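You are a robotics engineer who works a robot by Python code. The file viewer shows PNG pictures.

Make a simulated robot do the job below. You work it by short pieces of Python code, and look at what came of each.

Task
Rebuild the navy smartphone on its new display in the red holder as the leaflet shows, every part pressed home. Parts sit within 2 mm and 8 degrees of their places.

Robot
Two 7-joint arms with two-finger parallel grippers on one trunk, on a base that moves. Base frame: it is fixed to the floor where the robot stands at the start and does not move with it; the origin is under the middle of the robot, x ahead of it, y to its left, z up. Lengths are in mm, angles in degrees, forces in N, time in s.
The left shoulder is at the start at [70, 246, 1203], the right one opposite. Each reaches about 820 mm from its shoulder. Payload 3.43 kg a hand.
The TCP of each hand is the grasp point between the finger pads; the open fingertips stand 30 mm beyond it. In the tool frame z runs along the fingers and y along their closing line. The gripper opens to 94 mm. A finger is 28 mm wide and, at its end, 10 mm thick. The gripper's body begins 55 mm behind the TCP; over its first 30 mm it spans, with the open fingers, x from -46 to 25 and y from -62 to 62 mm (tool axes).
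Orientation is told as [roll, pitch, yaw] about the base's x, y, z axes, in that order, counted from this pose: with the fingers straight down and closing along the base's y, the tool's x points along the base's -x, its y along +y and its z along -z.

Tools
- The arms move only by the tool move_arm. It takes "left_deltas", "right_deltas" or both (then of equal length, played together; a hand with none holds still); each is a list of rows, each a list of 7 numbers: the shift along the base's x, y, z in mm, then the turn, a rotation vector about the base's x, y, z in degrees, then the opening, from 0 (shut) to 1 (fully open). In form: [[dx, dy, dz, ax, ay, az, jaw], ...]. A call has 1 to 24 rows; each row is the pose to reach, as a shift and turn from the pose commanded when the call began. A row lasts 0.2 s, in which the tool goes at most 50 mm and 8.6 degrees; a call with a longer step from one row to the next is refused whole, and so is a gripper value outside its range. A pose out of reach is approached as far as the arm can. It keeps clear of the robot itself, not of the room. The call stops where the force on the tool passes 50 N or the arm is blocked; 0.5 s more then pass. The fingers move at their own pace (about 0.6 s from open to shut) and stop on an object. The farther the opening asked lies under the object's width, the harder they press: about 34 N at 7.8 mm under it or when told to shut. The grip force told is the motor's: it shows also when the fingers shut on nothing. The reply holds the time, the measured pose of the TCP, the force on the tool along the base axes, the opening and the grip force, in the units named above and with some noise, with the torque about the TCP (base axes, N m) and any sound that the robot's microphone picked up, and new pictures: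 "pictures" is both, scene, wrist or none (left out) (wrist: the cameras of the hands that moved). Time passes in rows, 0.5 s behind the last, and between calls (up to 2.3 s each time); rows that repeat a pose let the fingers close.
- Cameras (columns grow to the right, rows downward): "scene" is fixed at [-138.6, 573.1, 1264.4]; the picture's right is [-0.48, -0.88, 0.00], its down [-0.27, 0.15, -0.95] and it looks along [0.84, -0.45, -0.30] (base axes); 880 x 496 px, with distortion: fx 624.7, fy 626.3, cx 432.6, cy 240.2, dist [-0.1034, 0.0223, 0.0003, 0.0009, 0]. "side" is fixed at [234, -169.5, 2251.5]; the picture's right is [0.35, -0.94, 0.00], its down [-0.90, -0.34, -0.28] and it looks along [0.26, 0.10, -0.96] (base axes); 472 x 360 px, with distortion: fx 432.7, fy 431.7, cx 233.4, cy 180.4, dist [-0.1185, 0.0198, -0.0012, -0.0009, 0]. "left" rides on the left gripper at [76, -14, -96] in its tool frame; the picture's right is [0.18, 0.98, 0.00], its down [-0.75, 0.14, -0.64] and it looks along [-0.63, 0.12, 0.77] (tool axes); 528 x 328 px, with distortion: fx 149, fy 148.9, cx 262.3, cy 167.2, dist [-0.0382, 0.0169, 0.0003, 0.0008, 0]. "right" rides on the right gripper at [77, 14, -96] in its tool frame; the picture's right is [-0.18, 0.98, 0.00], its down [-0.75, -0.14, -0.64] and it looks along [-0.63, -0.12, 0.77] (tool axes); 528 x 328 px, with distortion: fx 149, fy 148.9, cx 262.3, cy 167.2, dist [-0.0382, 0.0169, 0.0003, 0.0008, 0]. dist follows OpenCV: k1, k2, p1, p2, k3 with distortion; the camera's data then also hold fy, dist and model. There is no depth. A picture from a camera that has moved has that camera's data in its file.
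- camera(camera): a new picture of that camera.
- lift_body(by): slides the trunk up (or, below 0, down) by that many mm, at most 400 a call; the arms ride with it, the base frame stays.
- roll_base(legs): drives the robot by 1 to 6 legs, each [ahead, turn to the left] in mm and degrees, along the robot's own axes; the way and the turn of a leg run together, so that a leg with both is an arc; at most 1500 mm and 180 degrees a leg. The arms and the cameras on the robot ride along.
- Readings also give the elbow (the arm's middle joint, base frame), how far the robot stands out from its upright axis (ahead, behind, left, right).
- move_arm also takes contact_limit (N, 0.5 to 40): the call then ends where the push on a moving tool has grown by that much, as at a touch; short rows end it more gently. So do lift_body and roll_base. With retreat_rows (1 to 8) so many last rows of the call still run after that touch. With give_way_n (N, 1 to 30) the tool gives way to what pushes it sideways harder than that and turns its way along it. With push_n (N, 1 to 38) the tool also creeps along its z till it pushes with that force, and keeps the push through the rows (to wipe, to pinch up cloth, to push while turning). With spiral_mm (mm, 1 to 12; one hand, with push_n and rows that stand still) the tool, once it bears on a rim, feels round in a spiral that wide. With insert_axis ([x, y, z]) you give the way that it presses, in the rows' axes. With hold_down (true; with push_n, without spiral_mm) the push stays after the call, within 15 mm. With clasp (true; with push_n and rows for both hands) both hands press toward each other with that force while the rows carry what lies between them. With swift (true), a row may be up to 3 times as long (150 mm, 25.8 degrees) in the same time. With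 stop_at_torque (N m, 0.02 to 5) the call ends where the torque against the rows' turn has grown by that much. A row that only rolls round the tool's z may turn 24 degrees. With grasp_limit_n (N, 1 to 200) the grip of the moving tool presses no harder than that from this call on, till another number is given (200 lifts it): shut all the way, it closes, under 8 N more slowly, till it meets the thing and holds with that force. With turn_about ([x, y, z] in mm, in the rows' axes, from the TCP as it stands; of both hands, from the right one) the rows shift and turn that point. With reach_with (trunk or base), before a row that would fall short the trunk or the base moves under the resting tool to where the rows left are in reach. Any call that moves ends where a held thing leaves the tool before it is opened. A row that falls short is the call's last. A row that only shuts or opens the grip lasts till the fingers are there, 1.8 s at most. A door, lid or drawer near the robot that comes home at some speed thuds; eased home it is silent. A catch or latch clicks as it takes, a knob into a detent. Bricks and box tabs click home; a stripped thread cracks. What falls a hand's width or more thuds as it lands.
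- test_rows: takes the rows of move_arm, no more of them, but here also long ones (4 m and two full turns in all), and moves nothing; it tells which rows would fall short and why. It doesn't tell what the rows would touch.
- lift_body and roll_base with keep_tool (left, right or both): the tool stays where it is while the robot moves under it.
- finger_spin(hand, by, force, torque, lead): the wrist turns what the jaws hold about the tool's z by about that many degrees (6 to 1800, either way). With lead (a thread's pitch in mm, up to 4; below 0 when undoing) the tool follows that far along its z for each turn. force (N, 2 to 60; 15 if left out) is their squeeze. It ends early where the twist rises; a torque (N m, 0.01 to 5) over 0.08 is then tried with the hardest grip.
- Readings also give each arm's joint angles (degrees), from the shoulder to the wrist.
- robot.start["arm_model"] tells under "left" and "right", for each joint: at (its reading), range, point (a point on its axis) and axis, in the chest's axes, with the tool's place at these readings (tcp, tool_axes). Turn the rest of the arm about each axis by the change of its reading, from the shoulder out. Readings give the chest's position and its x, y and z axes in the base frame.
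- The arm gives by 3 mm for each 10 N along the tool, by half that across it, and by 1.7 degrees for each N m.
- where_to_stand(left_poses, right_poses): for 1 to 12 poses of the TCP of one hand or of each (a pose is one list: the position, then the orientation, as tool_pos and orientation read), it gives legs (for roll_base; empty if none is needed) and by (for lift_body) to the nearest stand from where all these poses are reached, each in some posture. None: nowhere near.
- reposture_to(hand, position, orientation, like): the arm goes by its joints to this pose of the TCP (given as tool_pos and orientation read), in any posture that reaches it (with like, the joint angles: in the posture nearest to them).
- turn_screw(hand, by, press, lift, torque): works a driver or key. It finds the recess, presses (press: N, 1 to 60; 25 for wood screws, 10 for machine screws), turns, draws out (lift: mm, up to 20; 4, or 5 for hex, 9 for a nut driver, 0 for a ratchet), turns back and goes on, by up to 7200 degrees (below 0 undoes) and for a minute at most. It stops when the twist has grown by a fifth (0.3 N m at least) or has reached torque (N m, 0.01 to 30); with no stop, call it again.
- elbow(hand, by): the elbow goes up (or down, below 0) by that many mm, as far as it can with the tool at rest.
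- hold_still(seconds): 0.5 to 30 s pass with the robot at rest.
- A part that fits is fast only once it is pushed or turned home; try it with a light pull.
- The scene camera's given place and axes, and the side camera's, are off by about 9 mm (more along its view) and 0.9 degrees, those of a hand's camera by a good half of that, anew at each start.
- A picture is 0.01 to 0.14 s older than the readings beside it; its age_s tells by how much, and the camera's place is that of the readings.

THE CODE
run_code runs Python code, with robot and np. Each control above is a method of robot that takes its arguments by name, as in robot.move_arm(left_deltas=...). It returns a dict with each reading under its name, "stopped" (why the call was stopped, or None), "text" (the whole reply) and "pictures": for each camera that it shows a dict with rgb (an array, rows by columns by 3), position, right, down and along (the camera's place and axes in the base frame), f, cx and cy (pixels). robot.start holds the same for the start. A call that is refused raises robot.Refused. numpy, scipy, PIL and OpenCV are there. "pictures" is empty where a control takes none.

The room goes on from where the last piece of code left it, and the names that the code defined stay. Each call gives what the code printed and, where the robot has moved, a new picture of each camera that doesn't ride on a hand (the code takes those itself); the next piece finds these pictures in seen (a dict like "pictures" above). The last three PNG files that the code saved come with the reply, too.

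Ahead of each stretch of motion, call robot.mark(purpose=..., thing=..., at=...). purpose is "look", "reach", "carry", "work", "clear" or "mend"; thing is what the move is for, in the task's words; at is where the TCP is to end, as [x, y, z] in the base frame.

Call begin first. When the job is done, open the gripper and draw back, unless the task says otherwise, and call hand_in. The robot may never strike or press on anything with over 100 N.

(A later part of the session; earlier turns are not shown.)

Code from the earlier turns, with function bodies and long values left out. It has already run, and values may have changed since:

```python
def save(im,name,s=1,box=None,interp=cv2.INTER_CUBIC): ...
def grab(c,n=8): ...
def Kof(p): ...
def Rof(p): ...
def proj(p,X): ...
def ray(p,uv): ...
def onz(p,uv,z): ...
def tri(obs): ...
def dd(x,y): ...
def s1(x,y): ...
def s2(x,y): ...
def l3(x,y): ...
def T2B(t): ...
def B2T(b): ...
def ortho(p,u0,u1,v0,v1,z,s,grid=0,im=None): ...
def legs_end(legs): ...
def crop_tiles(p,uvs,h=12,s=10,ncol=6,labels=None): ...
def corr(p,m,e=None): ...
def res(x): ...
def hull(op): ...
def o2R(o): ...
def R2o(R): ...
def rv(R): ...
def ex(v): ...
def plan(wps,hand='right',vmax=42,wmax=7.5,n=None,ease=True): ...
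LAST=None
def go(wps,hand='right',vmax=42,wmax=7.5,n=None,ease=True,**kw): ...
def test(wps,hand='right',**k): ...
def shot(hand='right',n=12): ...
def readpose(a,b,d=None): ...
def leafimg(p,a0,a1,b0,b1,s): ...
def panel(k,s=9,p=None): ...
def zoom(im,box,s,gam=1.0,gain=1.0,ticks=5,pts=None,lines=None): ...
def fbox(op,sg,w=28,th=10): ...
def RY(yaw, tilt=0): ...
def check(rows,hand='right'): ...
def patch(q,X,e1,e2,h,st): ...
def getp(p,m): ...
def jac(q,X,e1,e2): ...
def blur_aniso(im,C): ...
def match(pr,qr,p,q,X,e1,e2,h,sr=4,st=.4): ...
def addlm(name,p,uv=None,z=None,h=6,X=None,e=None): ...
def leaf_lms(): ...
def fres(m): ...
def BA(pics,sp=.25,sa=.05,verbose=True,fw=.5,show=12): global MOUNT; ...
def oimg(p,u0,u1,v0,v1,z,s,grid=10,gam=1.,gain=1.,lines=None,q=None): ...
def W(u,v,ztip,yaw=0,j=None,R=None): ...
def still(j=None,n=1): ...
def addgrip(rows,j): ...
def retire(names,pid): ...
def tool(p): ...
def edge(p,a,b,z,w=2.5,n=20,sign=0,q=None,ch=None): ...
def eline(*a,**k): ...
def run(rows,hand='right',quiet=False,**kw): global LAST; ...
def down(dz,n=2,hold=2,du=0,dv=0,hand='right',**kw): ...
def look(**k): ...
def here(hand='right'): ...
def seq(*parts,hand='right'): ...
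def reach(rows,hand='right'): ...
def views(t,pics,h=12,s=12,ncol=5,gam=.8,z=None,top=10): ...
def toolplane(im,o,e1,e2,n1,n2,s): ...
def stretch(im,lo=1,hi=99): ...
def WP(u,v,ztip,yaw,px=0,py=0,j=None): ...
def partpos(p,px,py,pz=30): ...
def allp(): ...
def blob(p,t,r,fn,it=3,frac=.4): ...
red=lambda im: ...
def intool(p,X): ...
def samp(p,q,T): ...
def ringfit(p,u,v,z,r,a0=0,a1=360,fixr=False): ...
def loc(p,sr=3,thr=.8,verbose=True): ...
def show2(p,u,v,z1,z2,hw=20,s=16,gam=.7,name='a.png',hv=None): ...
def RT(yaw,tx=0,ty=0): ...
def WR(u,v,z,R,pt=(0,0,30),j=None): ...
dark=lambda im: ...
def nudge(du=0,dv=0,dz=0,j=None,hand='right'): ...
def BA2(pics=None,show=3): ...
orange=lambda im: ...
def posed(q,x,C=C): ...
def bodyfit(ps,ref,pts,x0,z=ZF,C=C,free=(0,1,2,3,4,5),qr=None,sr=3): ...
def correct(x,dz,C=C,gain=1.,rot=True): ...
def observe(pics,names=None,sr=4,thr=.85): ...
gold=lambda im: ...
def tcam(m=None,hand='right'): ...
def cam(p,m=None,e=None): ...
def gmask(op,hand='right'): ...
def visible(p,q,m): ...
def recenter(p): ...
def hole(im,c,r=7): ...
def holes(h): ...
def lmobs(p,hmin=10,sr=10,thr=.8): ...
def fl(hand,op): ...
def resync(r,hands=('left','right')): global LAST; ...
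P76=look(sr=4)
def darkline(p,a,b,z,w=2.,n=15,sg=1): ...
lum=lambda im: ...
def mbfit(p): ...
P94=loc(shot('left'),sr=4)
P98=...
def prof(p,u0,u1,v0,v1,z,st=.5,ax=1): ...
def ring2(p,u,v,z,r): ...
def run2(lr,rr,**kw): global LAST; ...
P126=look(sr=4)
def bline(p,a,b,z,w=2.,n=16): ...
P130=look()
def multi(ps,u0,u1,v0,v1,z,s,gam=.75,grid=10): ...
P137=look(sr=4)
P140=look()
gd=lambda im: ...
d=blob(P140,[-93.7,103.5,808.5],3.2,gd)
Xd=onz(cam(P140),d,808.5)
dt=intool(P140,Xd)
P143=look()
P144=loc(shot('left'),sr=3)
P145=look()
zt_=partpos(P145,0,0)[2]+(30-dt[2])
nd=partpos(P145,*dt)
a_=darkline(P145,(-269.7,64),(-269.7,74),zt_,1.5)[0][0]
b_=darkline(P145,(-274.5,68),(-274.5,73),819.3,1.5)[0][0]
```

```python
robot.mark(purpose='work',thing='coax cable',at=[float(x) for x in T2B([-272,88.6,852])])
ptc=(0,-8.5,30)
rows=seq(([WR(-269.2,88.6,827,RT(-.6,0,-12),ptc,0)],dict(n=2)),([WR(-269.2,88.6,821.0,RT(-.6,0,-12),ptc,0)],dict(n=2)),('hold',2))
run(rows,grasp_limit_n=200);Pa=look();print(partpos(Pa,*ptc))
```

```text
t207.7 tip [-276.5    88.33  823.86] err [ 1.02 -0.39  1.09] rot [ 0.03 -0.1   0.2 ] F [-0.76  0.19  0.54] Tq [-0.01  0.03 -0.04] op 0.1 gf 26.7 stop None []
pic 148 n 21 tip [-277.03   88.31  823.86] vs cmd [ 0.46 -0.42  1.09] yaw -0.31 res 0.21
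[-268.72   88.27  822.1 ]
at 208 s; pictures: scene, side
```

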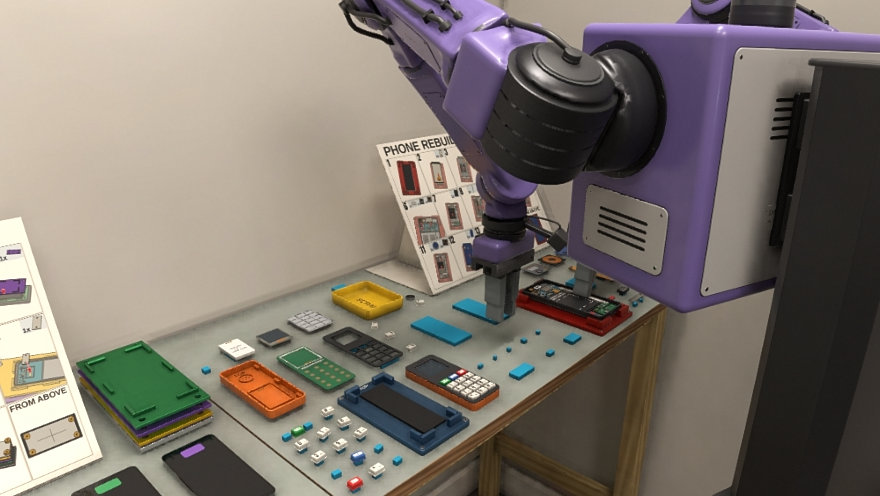

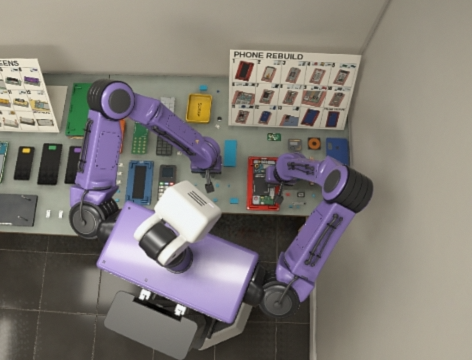

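```python
print(B2T(LAST['right_elbow']))
rows=seq(([WR(-269.5,88.6,819.8,RT(.3,0,-12),ptc,0)],dict(n=1)),([WR(-269.5,88.6,817,RT(.3,0,-12),ptc,0)],dict(n=2)),('hold',2))
run(rows);Pa=look();print(partpos(Pa,*ptc));Pb=loc(shot('left'),sr=3)
save(np.hstack([multi([Pa],-285,-255,30,145,z,9) for z in(822,820.8)]+[multi([Pb],-285,-255,30,145,z,9) for z in(822,820.8)]),'a.png')
```

```text
[-147.19  -56.59 1328.2 ]
t208.8 tip [-277.02   89.39  821.02] err [0.64 0.81 2.29] rot [-0.28 -0.09 -0.2 ] F [ 1.45 -1.51  7.1 ] Tq [-0.05 -0.05 -0.02] op 0.1 gf 26.5 stop None ['heard: snap']
pic 149 n 21 tip [-277.67   88.19  822.12] vs cmd [ 0.   -0.44  3.38] yaw 0.12 res 0.20
[-269.35   88.21  820.39]
pic 150 n 40 tip [-490.28  108.75  848.43] vs cmd [-0.51 -1.35 -1.57] yaw -0.01 res 0.06
at 209 s; pictures: scene, side, a.png
```

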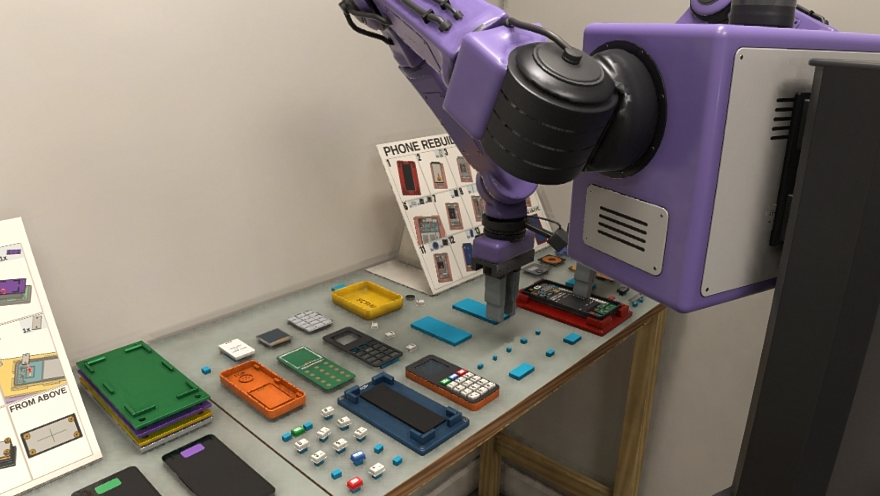

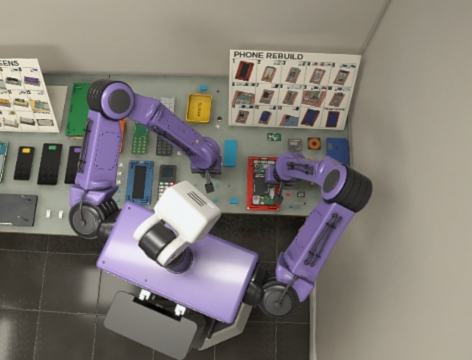

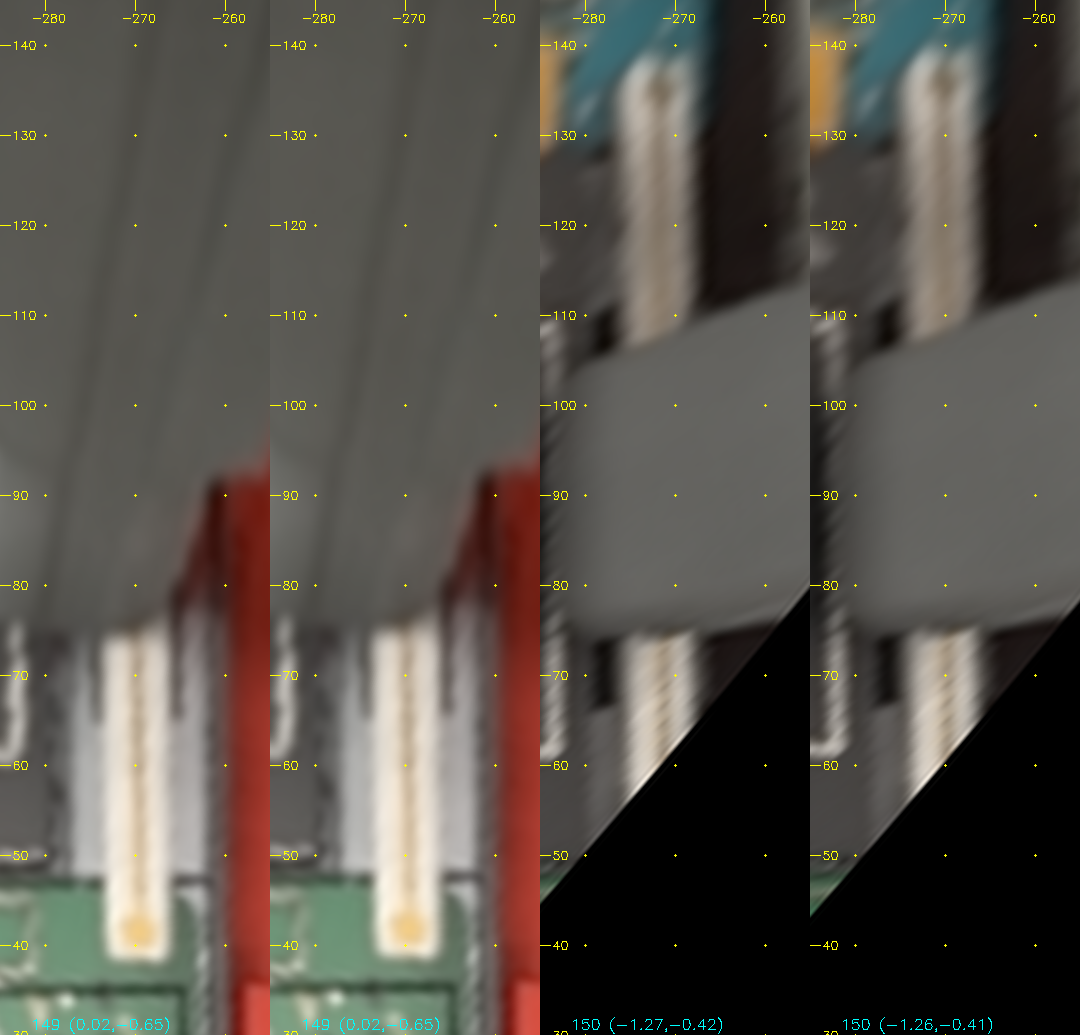

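```python
robot.mark(purpose='reach',thing='flex cable',at=[float(x) for x in T2B([-129.1,149.5,836])])
rows=seq(([WR(-269.5,88.6,832,RT(.3,0,-11),ptc,0)],dict(n=2)),([W(-245,104,847,0,12),W(-145,146,834,0,20),W(-129,150.2,813.5,0,20)],dict(n=6)))
run(rows);print(B2T(LAST['right_elbow']))
P151=look(sr=4);P152=loc(shot('left'),sr=3)
save(np.hstack([multi([P151],-150,-105,88,215,808,8),multi([P151],-345,-255,60,185,821,8)]),'a.png')
silver=lambda im:im[...,2]
for p,t in((P151,[-129,101.5,808]),(P137,[-129,101.5,808]),(P98,[-129,101.5,808]),(P126,[-129,101.5,808])): print(p['id'],prof(p,-133,-126,95,108,808))
for p in(P151,P98,P126): print(p['id'],prof(p,-133,-126,190,206,808))
```

```text
t211.2 tip [-128.97  150.89  813.4 ] err [ 0.03  0.74 -0.1 ] rot [-0.03  0.1   0.  ] F [ 0.   -0.32  0.7 ] Tq [-0.   -0.01  0.01] op 20.0 gf 0.0 stop None []
[-129.51  -53.29 1299.  ]
pic 151 n 28 tip [-128.44  150.82  813.49] vs cmd [ 0.6   0.65 -0.01] yaw 0.03 res 0.04
pic 152 n 39 tip [-490.32  109.18  848.32] vs cmd [-0.55 -0.9  -1.68] yaw -0.00 res 0.06
Traceback (most recent call last):
  File "code156", line 5, in <module>
    save(np.hstack([multi([P151],-150,-105,88,215,808,8),multi([P151],-345,-255,60,185,821,8)]),'a.png')
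         ~~~~~~~~~^^^^^^^^^^^^^^^^^^^^^^^^^^^^^^^^^^^^^^^^^^^^^^^^^^^^^^^^^^^^^^^^^^^^^^^^^^^^^
ValueError: all the input array dimensions except for the concatenation axis must match exactly, but along dimension 0, the array at index 0 has size 1016 and the array at index 1 has size 1000
at 211 s; pictures: scene, side
```

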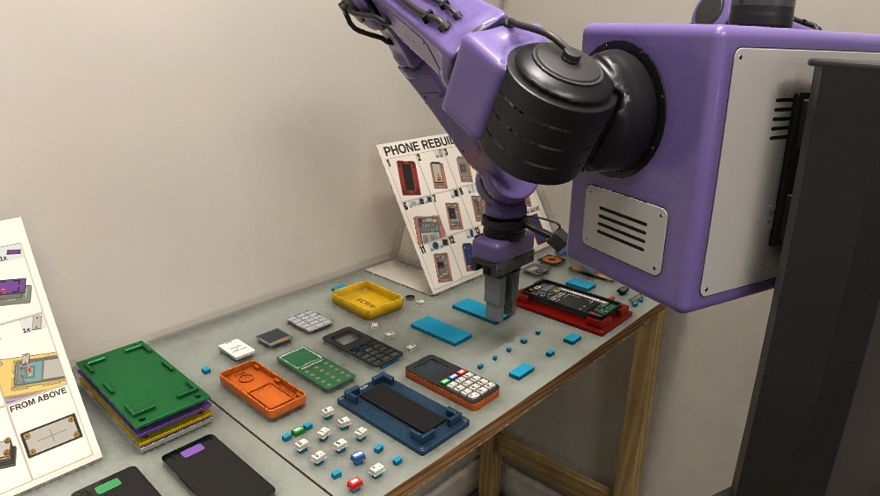

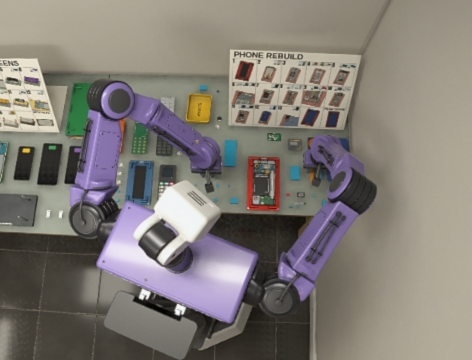

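```python
save(np.hstack([multi([P151],-150,-105,88,213,808,8),multi([P151],-345,-255,60,185,821,8)]),'a.png')
def oedge(p,a,b,z,sg): return eline(p,a,b,z,w=2.5,sign=sg,ch=np.array([1,0,-1.]))
for p in(P151,P137,P98,P126,P76,P94,P130): 
    try: print(p['id'],(lambda d:(d[:2]/d[2]).round(2))(B2T(cam(p)['position'])-[-129,120,808]),oedge(p,(-135.2,108),(-135.2,128),808,1),oedge(p,(-123,108),(-123,128),808,-1),oedge(p,(-133,104.6),(-126,104.6),808,-1),oedge(p,(-133,194.5),(-126,194.5),808,1))
    except Exception as e: print(p['id'],'-')
```

```text
151 [-0.12 -0.4 ] (array([-135.27,  118.  ]), np.float64(0.19), np.float64(0.03)) (array([-123.14,  118.  ]), np.float64(0.53), np.float64(0.03)) (array([-129.5,  104.5]), np.float64(0.43), np.float64(0.02)) (array([-129.5 ,  193.73]), np.float64(12.52), np.float64(0.2))
137 [ 0.13 -0.41] (array([-135.32,  118.  ]), np.float64(0.65), np.float64(0.07)) (array([-123.07,  118.  ]), np.float64(0.01), np.float64(0.04)) (array([-129.5 ,  104.52]), np.float64(0.14), np.float64(0.02)) (array([-129.5 ,  193.95]), np.float64(0.59), np.float64(0.11))
98 [-0.92 -0.38] (array([-136.22,  118.  ]), np.float64(-0.46), np.float64(0.1)) (array([-123.61,  118.  ]), np.float64(0.01), np.float64(0.03)) (array([-129.5 ,  104.18]), np.float64(0.39), np.float64(0.05)) (array([-129.5 ,  193.86]), np.float64(0.31), np.float64(0.11))
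126 [-0.6  -0.49] (array([-135.24,  118.  ]), np.float64(-3.99), np.float64(0.38)) (array([-123.13,  118.  ]), np.float64(-1.35), np.float64(0.05)) (array([-129.5 ,  104.41]), np.float64(0.67), np.float64(0.06)) (array([-129.5 ,  194.14]), np.float64(9.34), np.float64(0.23))
76 [-0.45 -0.97] (array([-135.4,  118. ]), np.float64(-0.36), np.float64(0.12)) (array([-123.21,  118.  ]), np.float64(0.88), np.float64(0.13)) (array([-129.5 ,  104.84]), np.float64(4.33), np.float64(0.15)) (array([-129.5 ,  192.81]), np.float64(-17.4), np.float64(0.55))
94 [-2.34 -1.44] (array([-135.75,  121.88]), np.float64(3.73), np.float64(0.94)) (array([-123.26,  117.74]), np.float64(0.26), np.float64(1.35)) (array([-129.5 ,  102.47]), np.float64(3.27), np.float64(0.06)) (array([-129.5 ,  194.09]), np.float64(-1.39), np.float64(0.33))
130 [-1.27 -0.76] (array([-136.14,  118.  ]), np.float64(-1.3), np.float64(0.14)) (array([-123.1,  118. ]), np.float64(0.91), np.float64(0.06)) (array([-129.5 ,  104.36]), np.float64(4.24), np.float64(0.06)) (array([-129.5 ,  194.29]), np.float64(5.3), np.float64(0.05))
at 211 s; pictures: a.png
```

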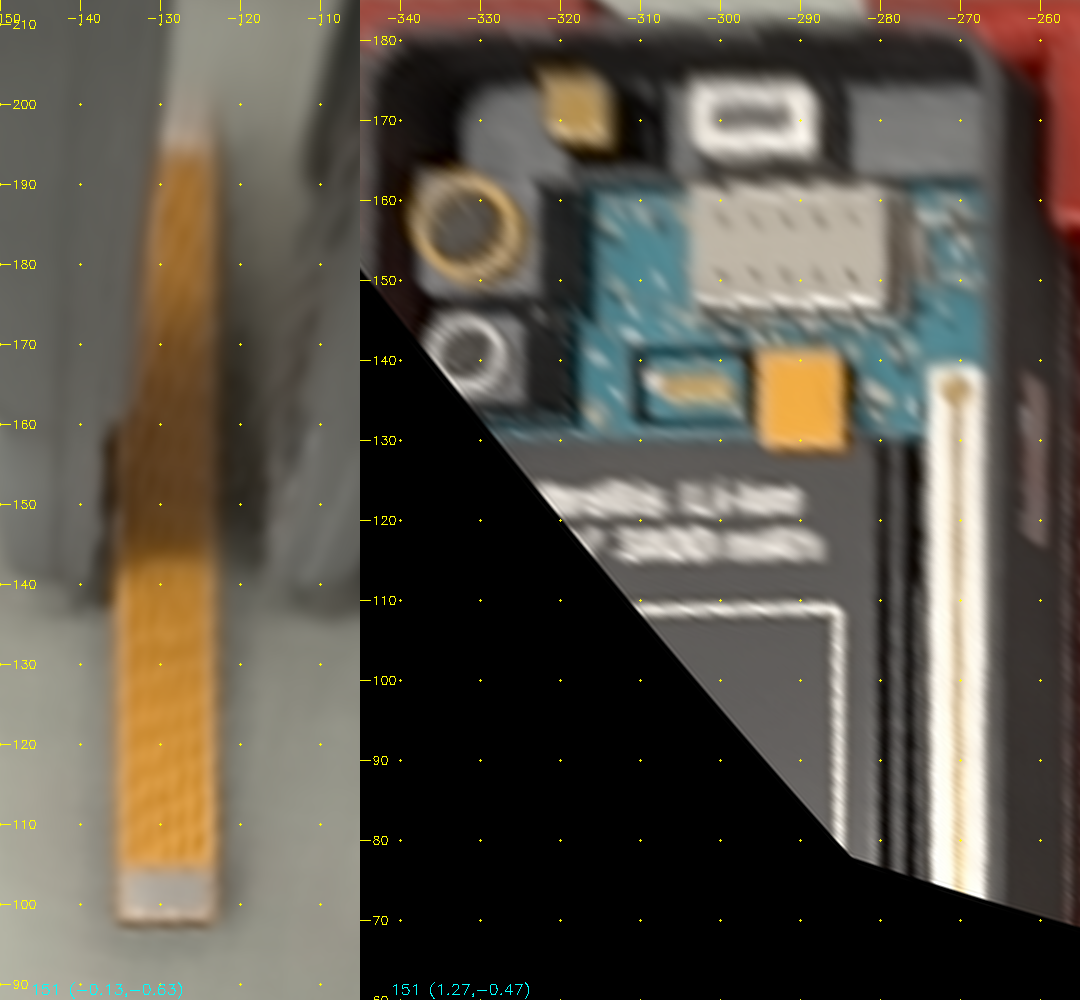

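```python
retire(['flexE'],152)
w=nudge(-.6,-1.1,-7.3,16);w=(w[0],RY(.15),w[2])
run(seq(([w],dict(n=2))))
P153=look();t_=partpos(P153,0,0)
if 805.6<t_[2]<806.6 and abs(t_[0]+129.2)<1:
    run(seq(('grip',4)),grasp_limit_n=7)
    P154=look();p=P154
    e1=oedge(p,(-135.2,108),(-135.2,128),807.9,1);e2=oedge(p,(-123,108),(-123,128),807.9,-1);e3=oedge(p,(-133,104.6),(-126,104.6),807.9,-1);print(e1,e2,e3)
    ft=intool(p,T2B([(e1[0][0]+e2[0][0])/2,e3[0][1],807.9]));print(ft)
    save(multi([P154],-150,-105,88,213,808,8),'a.png')
```

```text
t212.0 tip [-128.98  148.98  804.8 ] err [ 0.68  0.04 -1.4 ] rot [ 0.    0.32 -0.15] F [-0.7   0.75  0.2 ] Tq [0.01 0.01 0.04] op 16.0 gf 0.1 stop None []
pic 153 n 25 tip [-129.61  149.74  806.08] vs cmd [ 0.04  0.71 -0.12] yaw 0.04 res 0.03
t213.0 tip [-128.88  149.27  805.2 ] err [ 0.77  0.32 -1.  ] rot [ 0.    0.32 -0.15] F [ 0.13  0.27 -0.06] Tq [ 0.01  0.06 -0.02] op 11.5 gf 15.2 stop None []
pic 154 n 24 tip [-129.51  150.04  806.47] vs cmd [0.14 1.   0.27] yaw 0.04 res 0.03
(array([-135.31,  118.  ]), np.float64(0.13), np.float64(0.03)) (array([-123.1,  118. ]), np.float64(0.54), np.float64(0.03)) (array([-129.5 ,  104.84]), np.float64(0.17), np.float64(0.01))
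[45.2  -0.27 28.66]
at 213 s; pictures: scene, side, a.png
```

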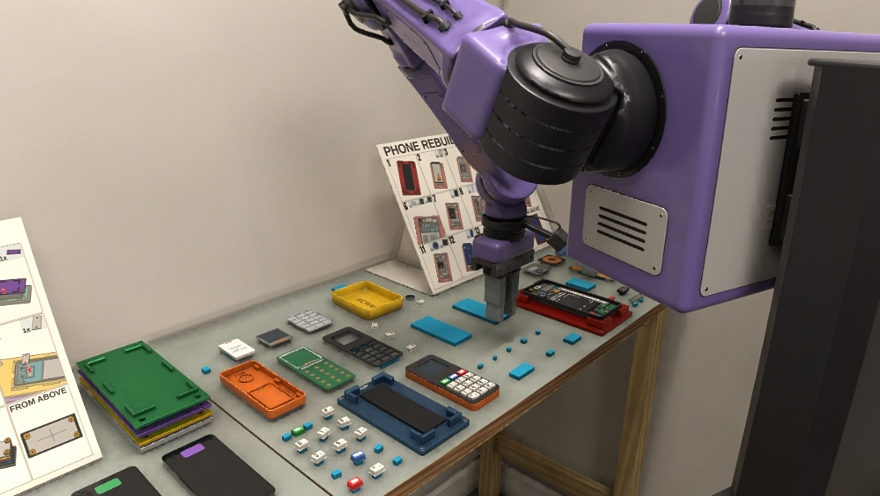

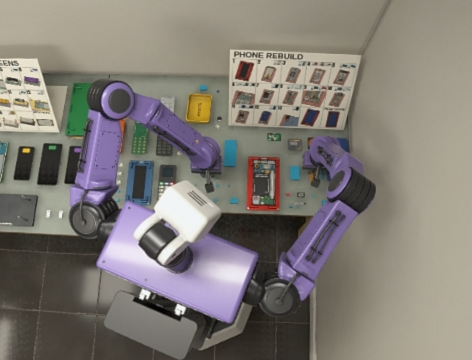

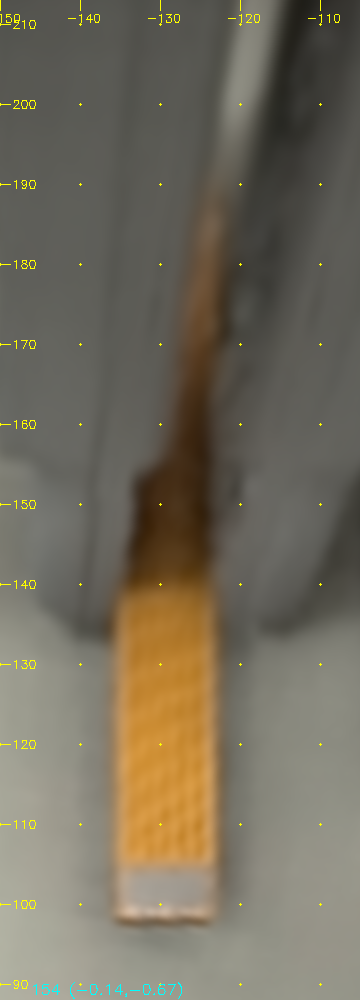

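```python
robot.mark(purpose='carry',thing='flex cable',at=[float(x) for x in T2B([-304.2,89.4,852])])
rows=seq(([nudge(0,0,10)],dict(n=2)),([W(-155,142,840,.2),W(-280,97,845,.2),WP(-304.2,88.9,829.5,.15,.48,-.1)],dict(n=7)))
run(rows)
P155=look();P156=loc(shot('left'),sr=3);zt_=partpos(P155,0,0)[2]+1.4;p=P155
print(oedge(p,(-310,48),(-310,68),zt_,1),oedge(p,(-298,48),(-298,68),zt_,-1),oedge(p,(-308,44.2),(-300,44.2),zt_,-1))
save(np.hstack([multi([P155],-320,-290,30,145,z,9) for z in(zt_,820)]+[multi([P156],-320,-290,30,145,z,9) for z in(zt_,820)]),'a.png')
```

```text
t215.2 tip [-304.96   89.1   828.8 ] err [-0.66 -0.18 -0.7 ] rot [-0.06  0.19 -0.15] F [ 0.95 -0.63  1.1 ] Tq [-0.01  0.01  0.03] op 11.5 gf 15.0 stop None []
pic 155 n 18 tip [-304.93   89.16  829.13] vs cmd [-0.6  -0.14 -0.37] yaw 0.05 res 0.07
pic 156 n 39 tip [-490.34  109.29  848.24] vs cmd [-0.55 -0.79 -1.76] yaw -0.01 res 0.06
(array([-310.89,   58.  ]), np.float64(0.16), np.float64(0.04)) (array([-298.32,   58.  ]), np.float64(0.34), np.float64(0.05)) (array([-304.,   44.]), np.float64(0.9), np.float64(0.02))
at 215 s; pictures: scene, side, a.png
```

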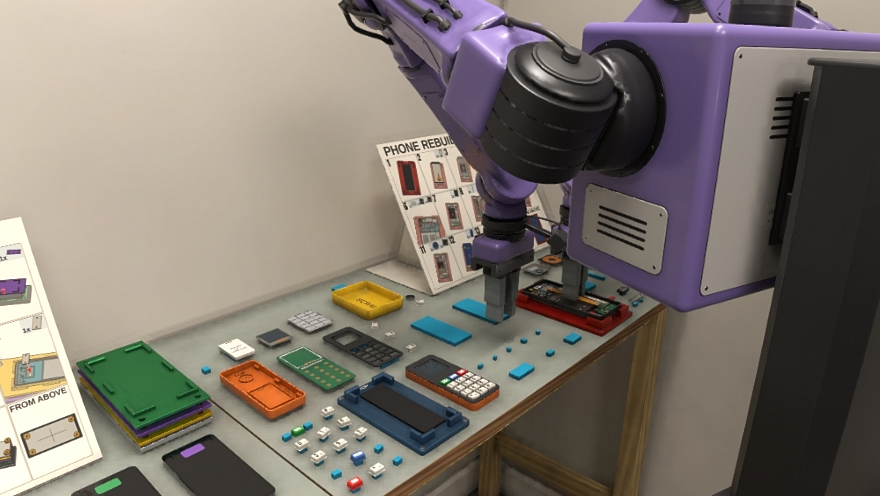

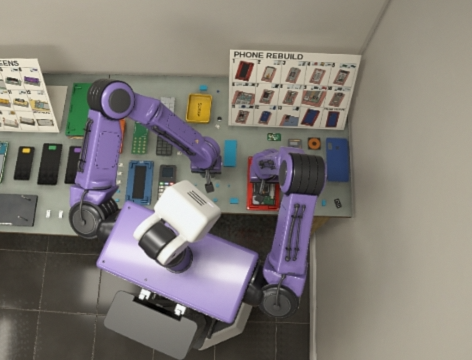

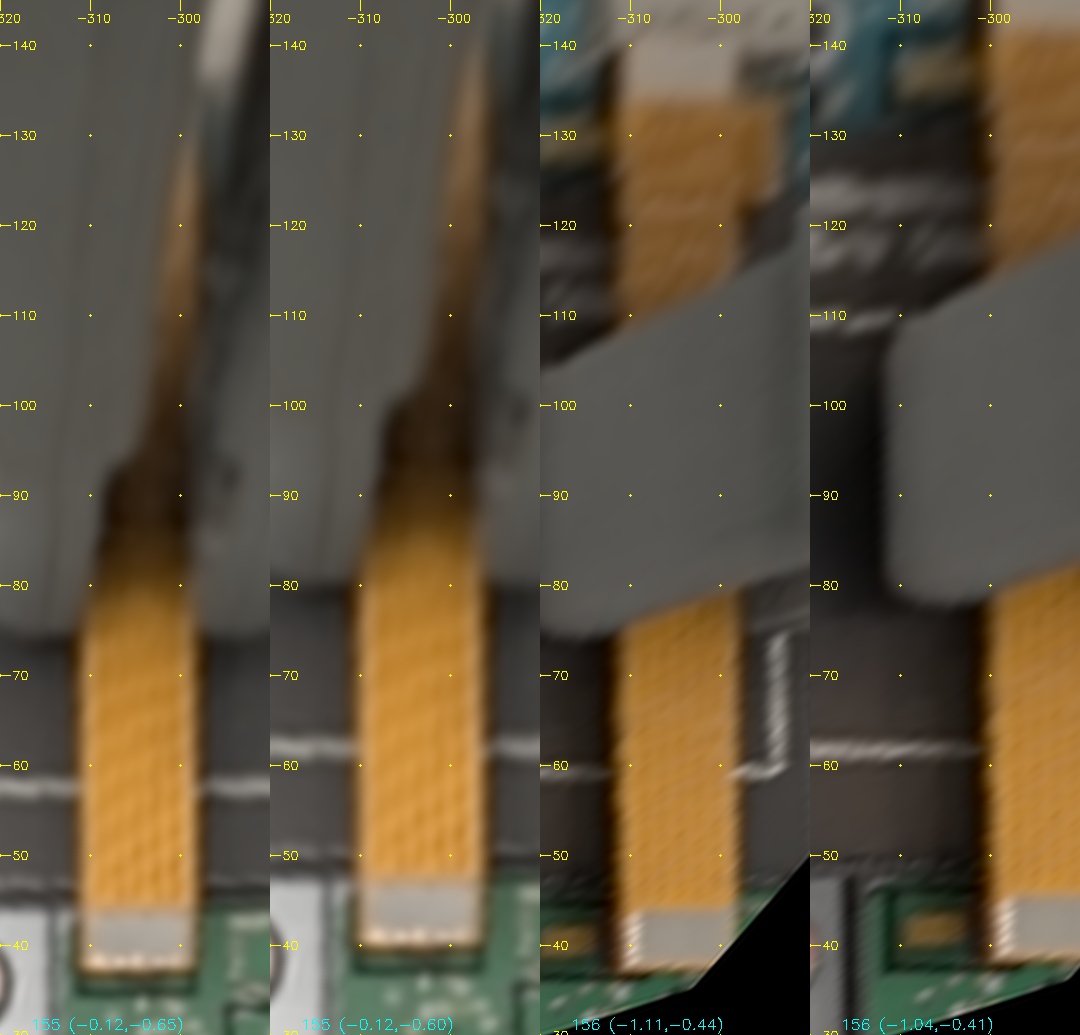

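```python
w=nudge(.35,.1,-4.9);w=(w[0],RY(.35),None)
run(seq(([w],dict(n=2))))
P157=look();zt_=partpos(P157,0,0)[2]+1.4;p=P157
print(oedge(p,(-310,48),(-310,68),zt_,1),oedge(p,(-298,48),(-298,68),zt_,-1),oedge(p,(-308,44.2),(-300,44.2),zt_,-1))
save(np.hstack([multi([P157],-320,-285,28,70,z,16) for z in(zt_,820)]),'a.png')
```

```text
t216.0 tip [-303.02   88.31  824.6 ] err [ 0.93 -1.12  0.  ] rot [-0.03  0.09  0.15] F [ 0.09  0.6  -0.1 ] Tq [0.   0.01 0.02] op 11.5 gf 14.7 stop None []
pic 157 n 16 tip [-303.52   89.34  824.97] vs cmd [ 0.49 -0.08  0.37] yaw 0.58 res 0.08
(array([-309.18,   58.  ]), np.float64(0.75), np.float64(0.04)) (array([-296.65,   58.  ]), np.float64(0.91), np.float64(0.04)) (array([-304.  ,   44.15]), np.float64(0.74), np.float64(0.01))
at 216 s; pictures: scene, side, a.png
```

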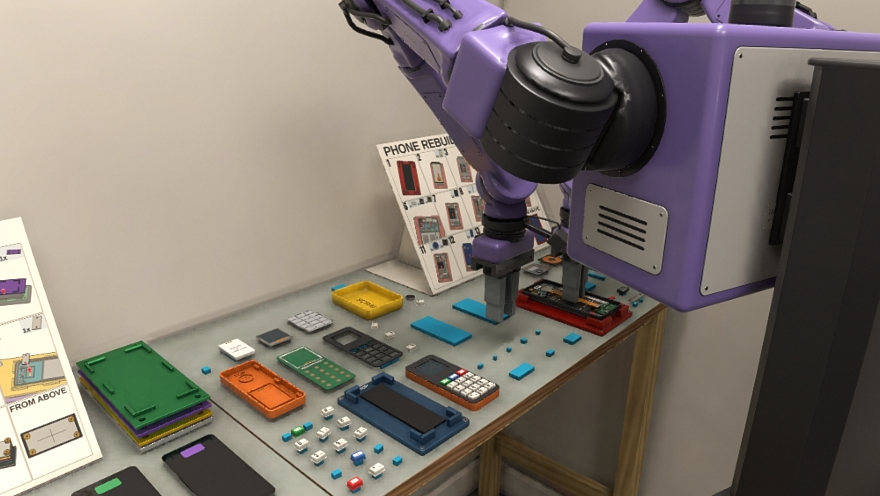

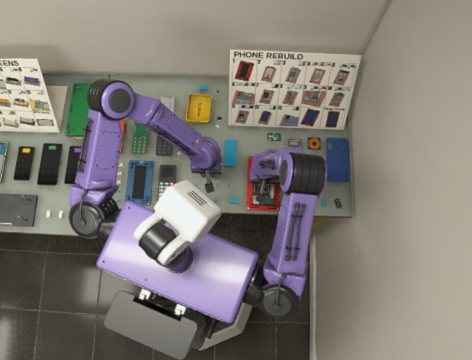

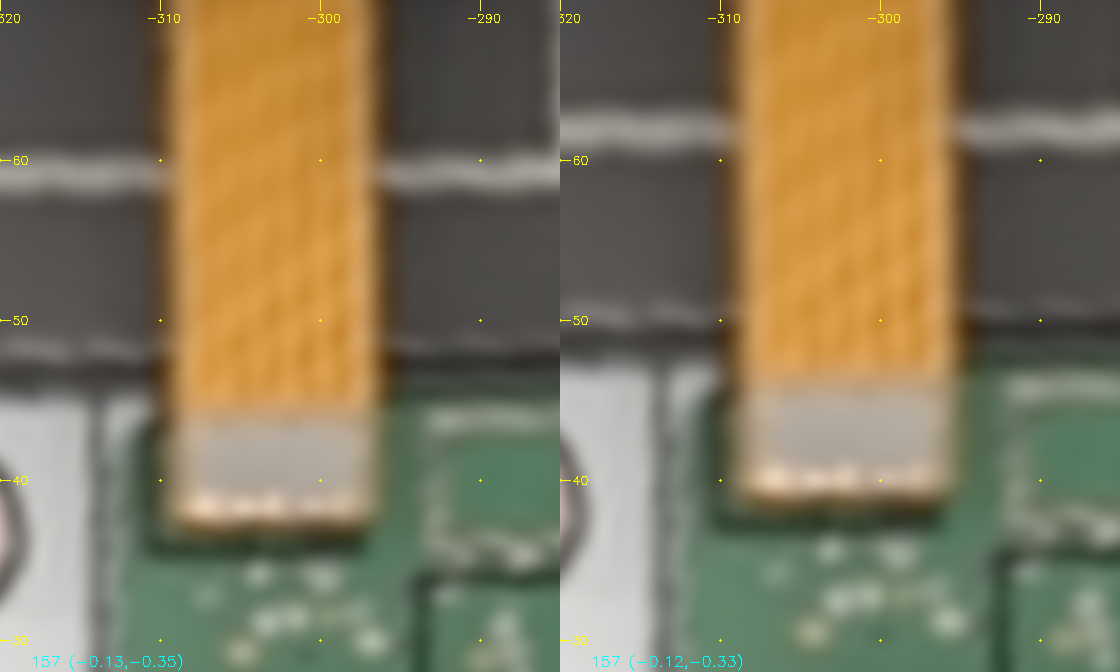

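```python
robot.mark(purpose='work',thing='flex cable',at=[float(x) for x in T2B([-304.2,89.4,852])])
run(seq(([nudge(-.75,.1,-1.2)],dict(n=1)),([nudge(-.75,.1,-5.6)],dict(n=3)),('hold',2)))
P158=look();zt_=partpos(P158,0,0)[2]+1.4;p=P158
print(oedge(p,(-310,48),(-310,68),zt_,1),oedge(p,(-298,48),(-298,68),zt_,-1),oedge(p,(-308,44.2),(-300,44.2),zt_,-1))
save(np.hstack([multi([P158],-320,-285,28,70,z,16) for z in(zt_,820)]),'a.png')
```

```text
t217.2 tip [-304.27   90.35  822.4 ] err [0.43 0.77 3.4 ] rot [-0.    0.    0.15] F [ 0.58 -1.28  8.15] Tq [-0.01 -0.03  0.  ] op 11.5 gf 15.0 stop None []
pic 158 n 16 tip [-304.4    89.52  821.95] vs cmd [ 0.31 -0.07  2.95] yaw 0.56 res 0.07
(array([-310.05,   58.  ]), np.float64(0.6), np.float64(0.04)) (array([-297.57,   58.  ]), np.float64(1.07), np.float64(0.06)) (array([-304.  ,   44.32]), np.float64(0.93), np.float64(0.02))
at 217 s; pictures: scene, side, a.png
```

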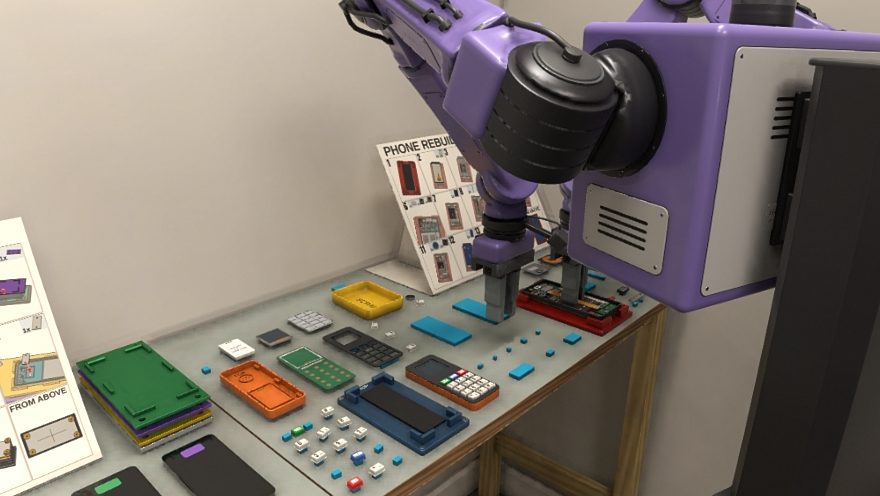

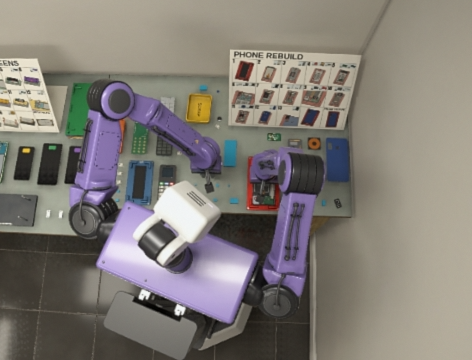

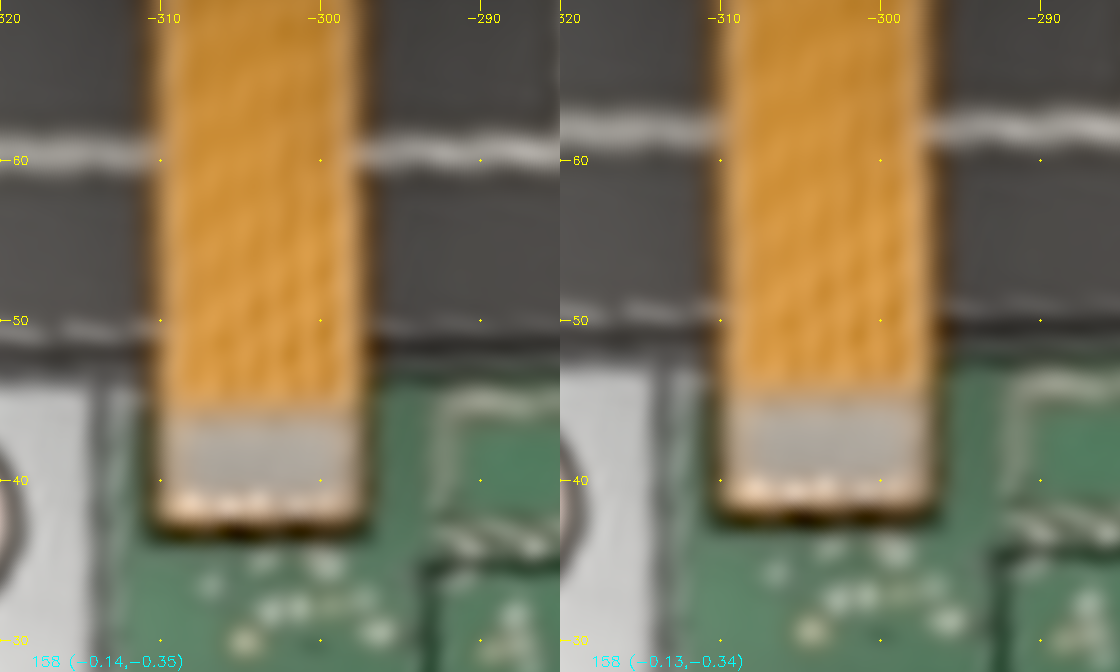

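```python
run(seq(([nudge(0,0,3.2)],dict(n=1)),('grip',15),([nudge(0,0,8,15)],dict(n=1))),grasp_limit_n=200)
P159=look();P160=loc(shot('left'),sr=3)
for z in(823,824,825):
  for p in(P159,P160): print(z,p['id'],oedge(p,(-298,48),(-298,68),z,-1),oedge(p,(-308,44.2),(-300,44.2),z,-1))
save(np.hstack([multi([P159],-320,-290,30,145,z,9) for z in(823.5,)]+[multi([P160],-320,-290,30,145,z,9) for z in(823.5,)]),'a.png')
```

```text
t218.2 tip [-303.65   89.18  827.9 ] err [ 1.1 -0.4  0.9] rot [0.09 0.03 0.25] F [-0.15 -0.48 -0.3 ] Tq [ 0.02  0.02 -0.03] op 15.4 gf 0.1 stop None []
pic 159 n 17 tip [-304.47   89.57  827.05] vs cmd [ 0.26 -0.04  0.05] yaw 0.60 res 0.07
pic 160 n 39 tip [-490.23  109.21  848.48] vs cmd [-0.46 -0.86 -1.52] yaw -0.00 res 0.06
823 159 (array([-296.76,   58.  ]), np.float64(1.07), np.float64(0.05)) (array([-304.  ,   44.63]), np.float64(1.23), np.float64(0.03))
823 160 (array([-296.13,   58.  ]), np.float64(0.41), np.float64(0.09)) (array([-304.  ,   44.51]), np.float64(3.22), np.float64(0.14))
824 159 (array([-296.92,   58.  ]), np.float64(1.02), np.float64(0.06)) (array([-304.  ,   44.32]), np.float64(1.23), np.float64(0.02))
824 160 (array([-297.01,   58.  ]), np.float64(0.49), np.float64(0.11)) (array([-304.  ,   44.43]), np.float64(0.89), np.float64(0.06))
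825 159 (array([-297.11,   58.  ]), np.float64(1.05), np.float64(0.06)) (array([-304.  ,   44.02]), np.float64(1.27), np.float64(0.03))
825 160 (array([-298.12,   58.  ]), np.float64(0.45), np.float64(0.11)) (array([-304.  ,   44.33]), np.float64(0.75), np.float64(0.05))
at 218 s; pictures: scene, side, a.png
```

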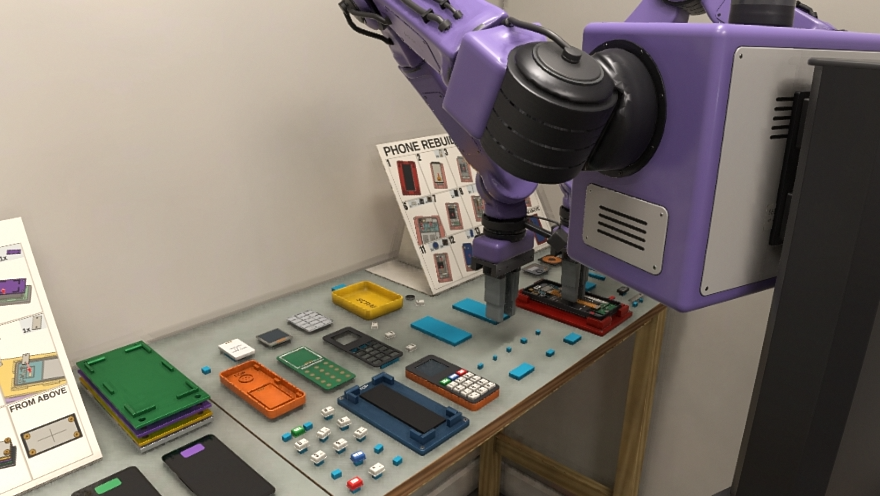

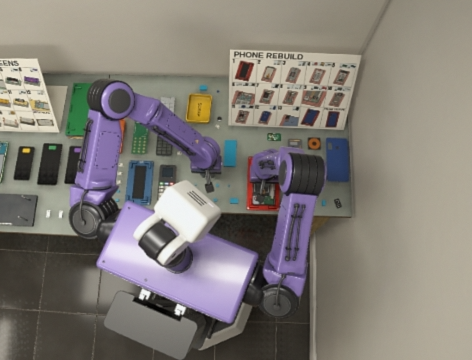

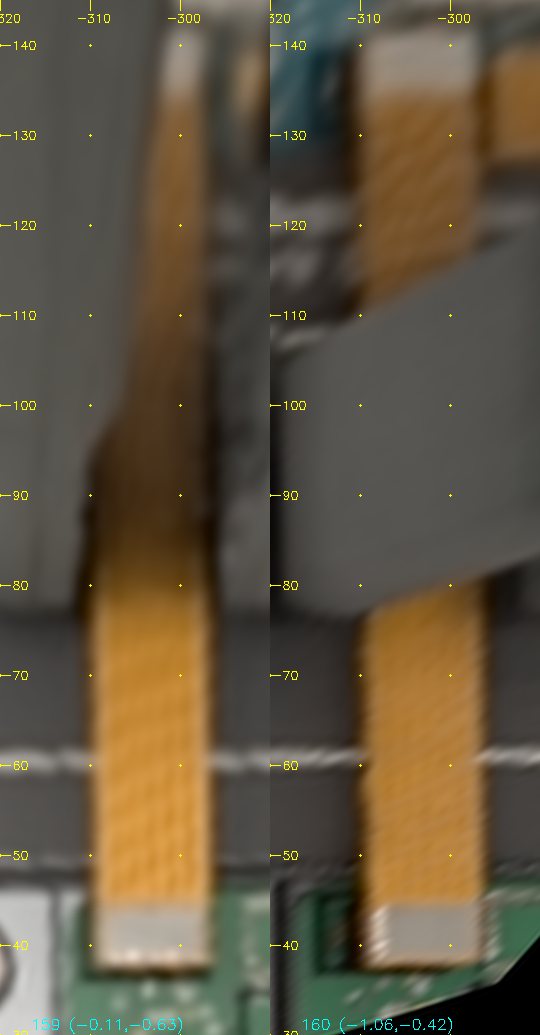

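```python
rows=seq(([nudge(.5,-.3,-1.5,0)],dict(n=2)),([nudge(.5,-.3,-3.8,0)],dict(n=1)),([nudge(0,-.3,-8.2,0)],dict(n=2)),('hold',2))
run(rows);P161=look();p=P161;z=partpos(p,0,0)[2]+.55
print(oedge(p,(-310,48),(-310,68),z,1),oedge(p,(-298,48),(-298,68),z,-1),oedge(p,(-308,44.2),(-300,44.2),z,-1))
```

```text
t220.2 tip [-303.41   89.75  823.  ] err [1.29 0.47 4.2 ] rot [-0.    0.    0.25] F [ 1.29 -2.5   9.8 ] Tq [-0.08  0.02 -0.01] op 0.2 gf 24.1 stop None ['heard: snap, pop']
pic 161 n 16 tip [-303.82   89.29  822.68] vs cmd [0.84 0.04 3.88] yaw 0.58 res 0.06
(array([-309.66,   58.  ]), np.float64(0.63), np.float64(0.05)) (array([-297.27,   58.  ]), np.float64(0.96), np.float64(0.06)) (array([-304.  ,   44.33]), np.float64(-0.22), np.float64(0.03))
at 220 s; pictures: scene, side
```

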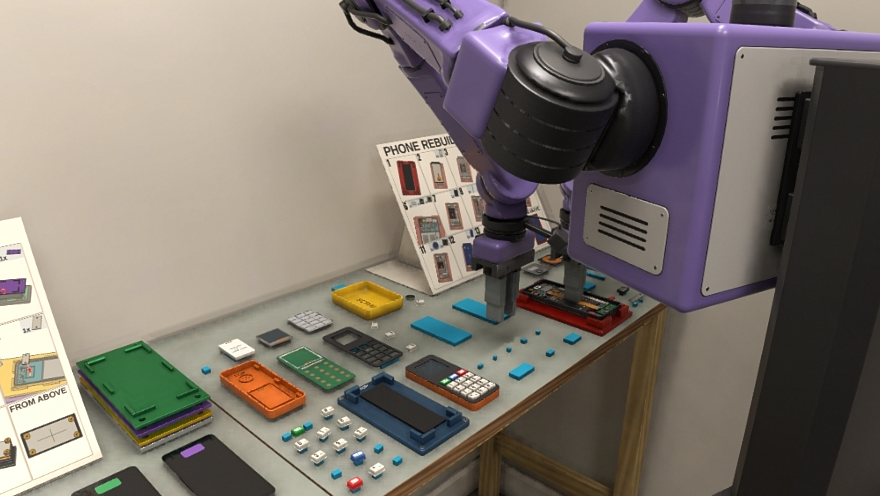

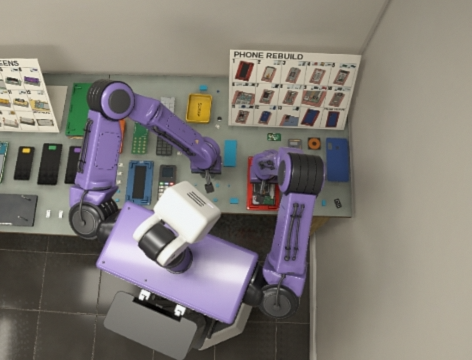

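```python
print(LAST['text'])
P162=loc(shot('left',20),sr=3)
save(multi([P152,P160,P162],-345,-258,25,185,822.3,5.3),'a.png')
save(multi([P158,P159,P161],-345,-258,10,110,821,5.3),'b.png')
d=np.abs(P162['rgb']-P152['rgb']).sum(2);save(np.hstack([zoom(P162['rgb'],(0,0,180,180),4,.7),zoom(np.dstack([d]*3)*2,(0,0,180,180),4)]),'c.png')
```

```text
time_s: 220.2
left_tool_pos: [595.5, 41.6, 877.9]
left_orientation: [-0.4, -0.2, 18.0]
left_contact_force: [0.2, 0.3, 0.6]
left_mean force: [-0.23, -0.08, -0.04]
left_ft_torque: [0.0, 0.0, 0.0]
left_opening: 19.7
left_grip_force: 0.1
left_joint angles: [120.3, 12.7, 36.8, 120.1, -68.5, -43.9, 119.0]
left_elbow: [565.3, 253.4, 1325.5]
right_tool_pos: [636.6, -142.7, 853.0]
right_orientation: [0.0, 0.0, 18.6]
right_contact_force: [-1.3, -0.4, 10.1]
right_mean force: [-1.98, -2.0, 9.8]
right_ft_torque: [0.0, 0.08, -0.01]
right_opening: 0.2
right_grip_force: 24.1
right_joint angles: [126.6, -9.8, 19.0, 110.3, -25.6, -21.9, 34.1]
right_elbow: [536.5, -227.5, 1350.2]
right joints allow a turn about the tool's z of: [70.0, -250.0]
trunk travel left (down, up): [-783.0, 57.0]
robot x, y, heading: [230.0, -27.6, -1.7]
stands out: [472.0, 272.0, 361.0, 309.0]
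chest position: [225.9, -31.1, 1204.2]
chest axes: [[0.9995, -0.0307, 0.001], [0.0307, 0.9995, 0.0], [-0.001, 0.0, 1.0]]
heard: snap, pop
pic 162 n 40 tip [-490.41  108.4   848.55] vs cmd [-0.64 -1.7  -1.45] yaw -0.01 res 0.07
at 220 s; pictures: a.png, b.png, c.png
```

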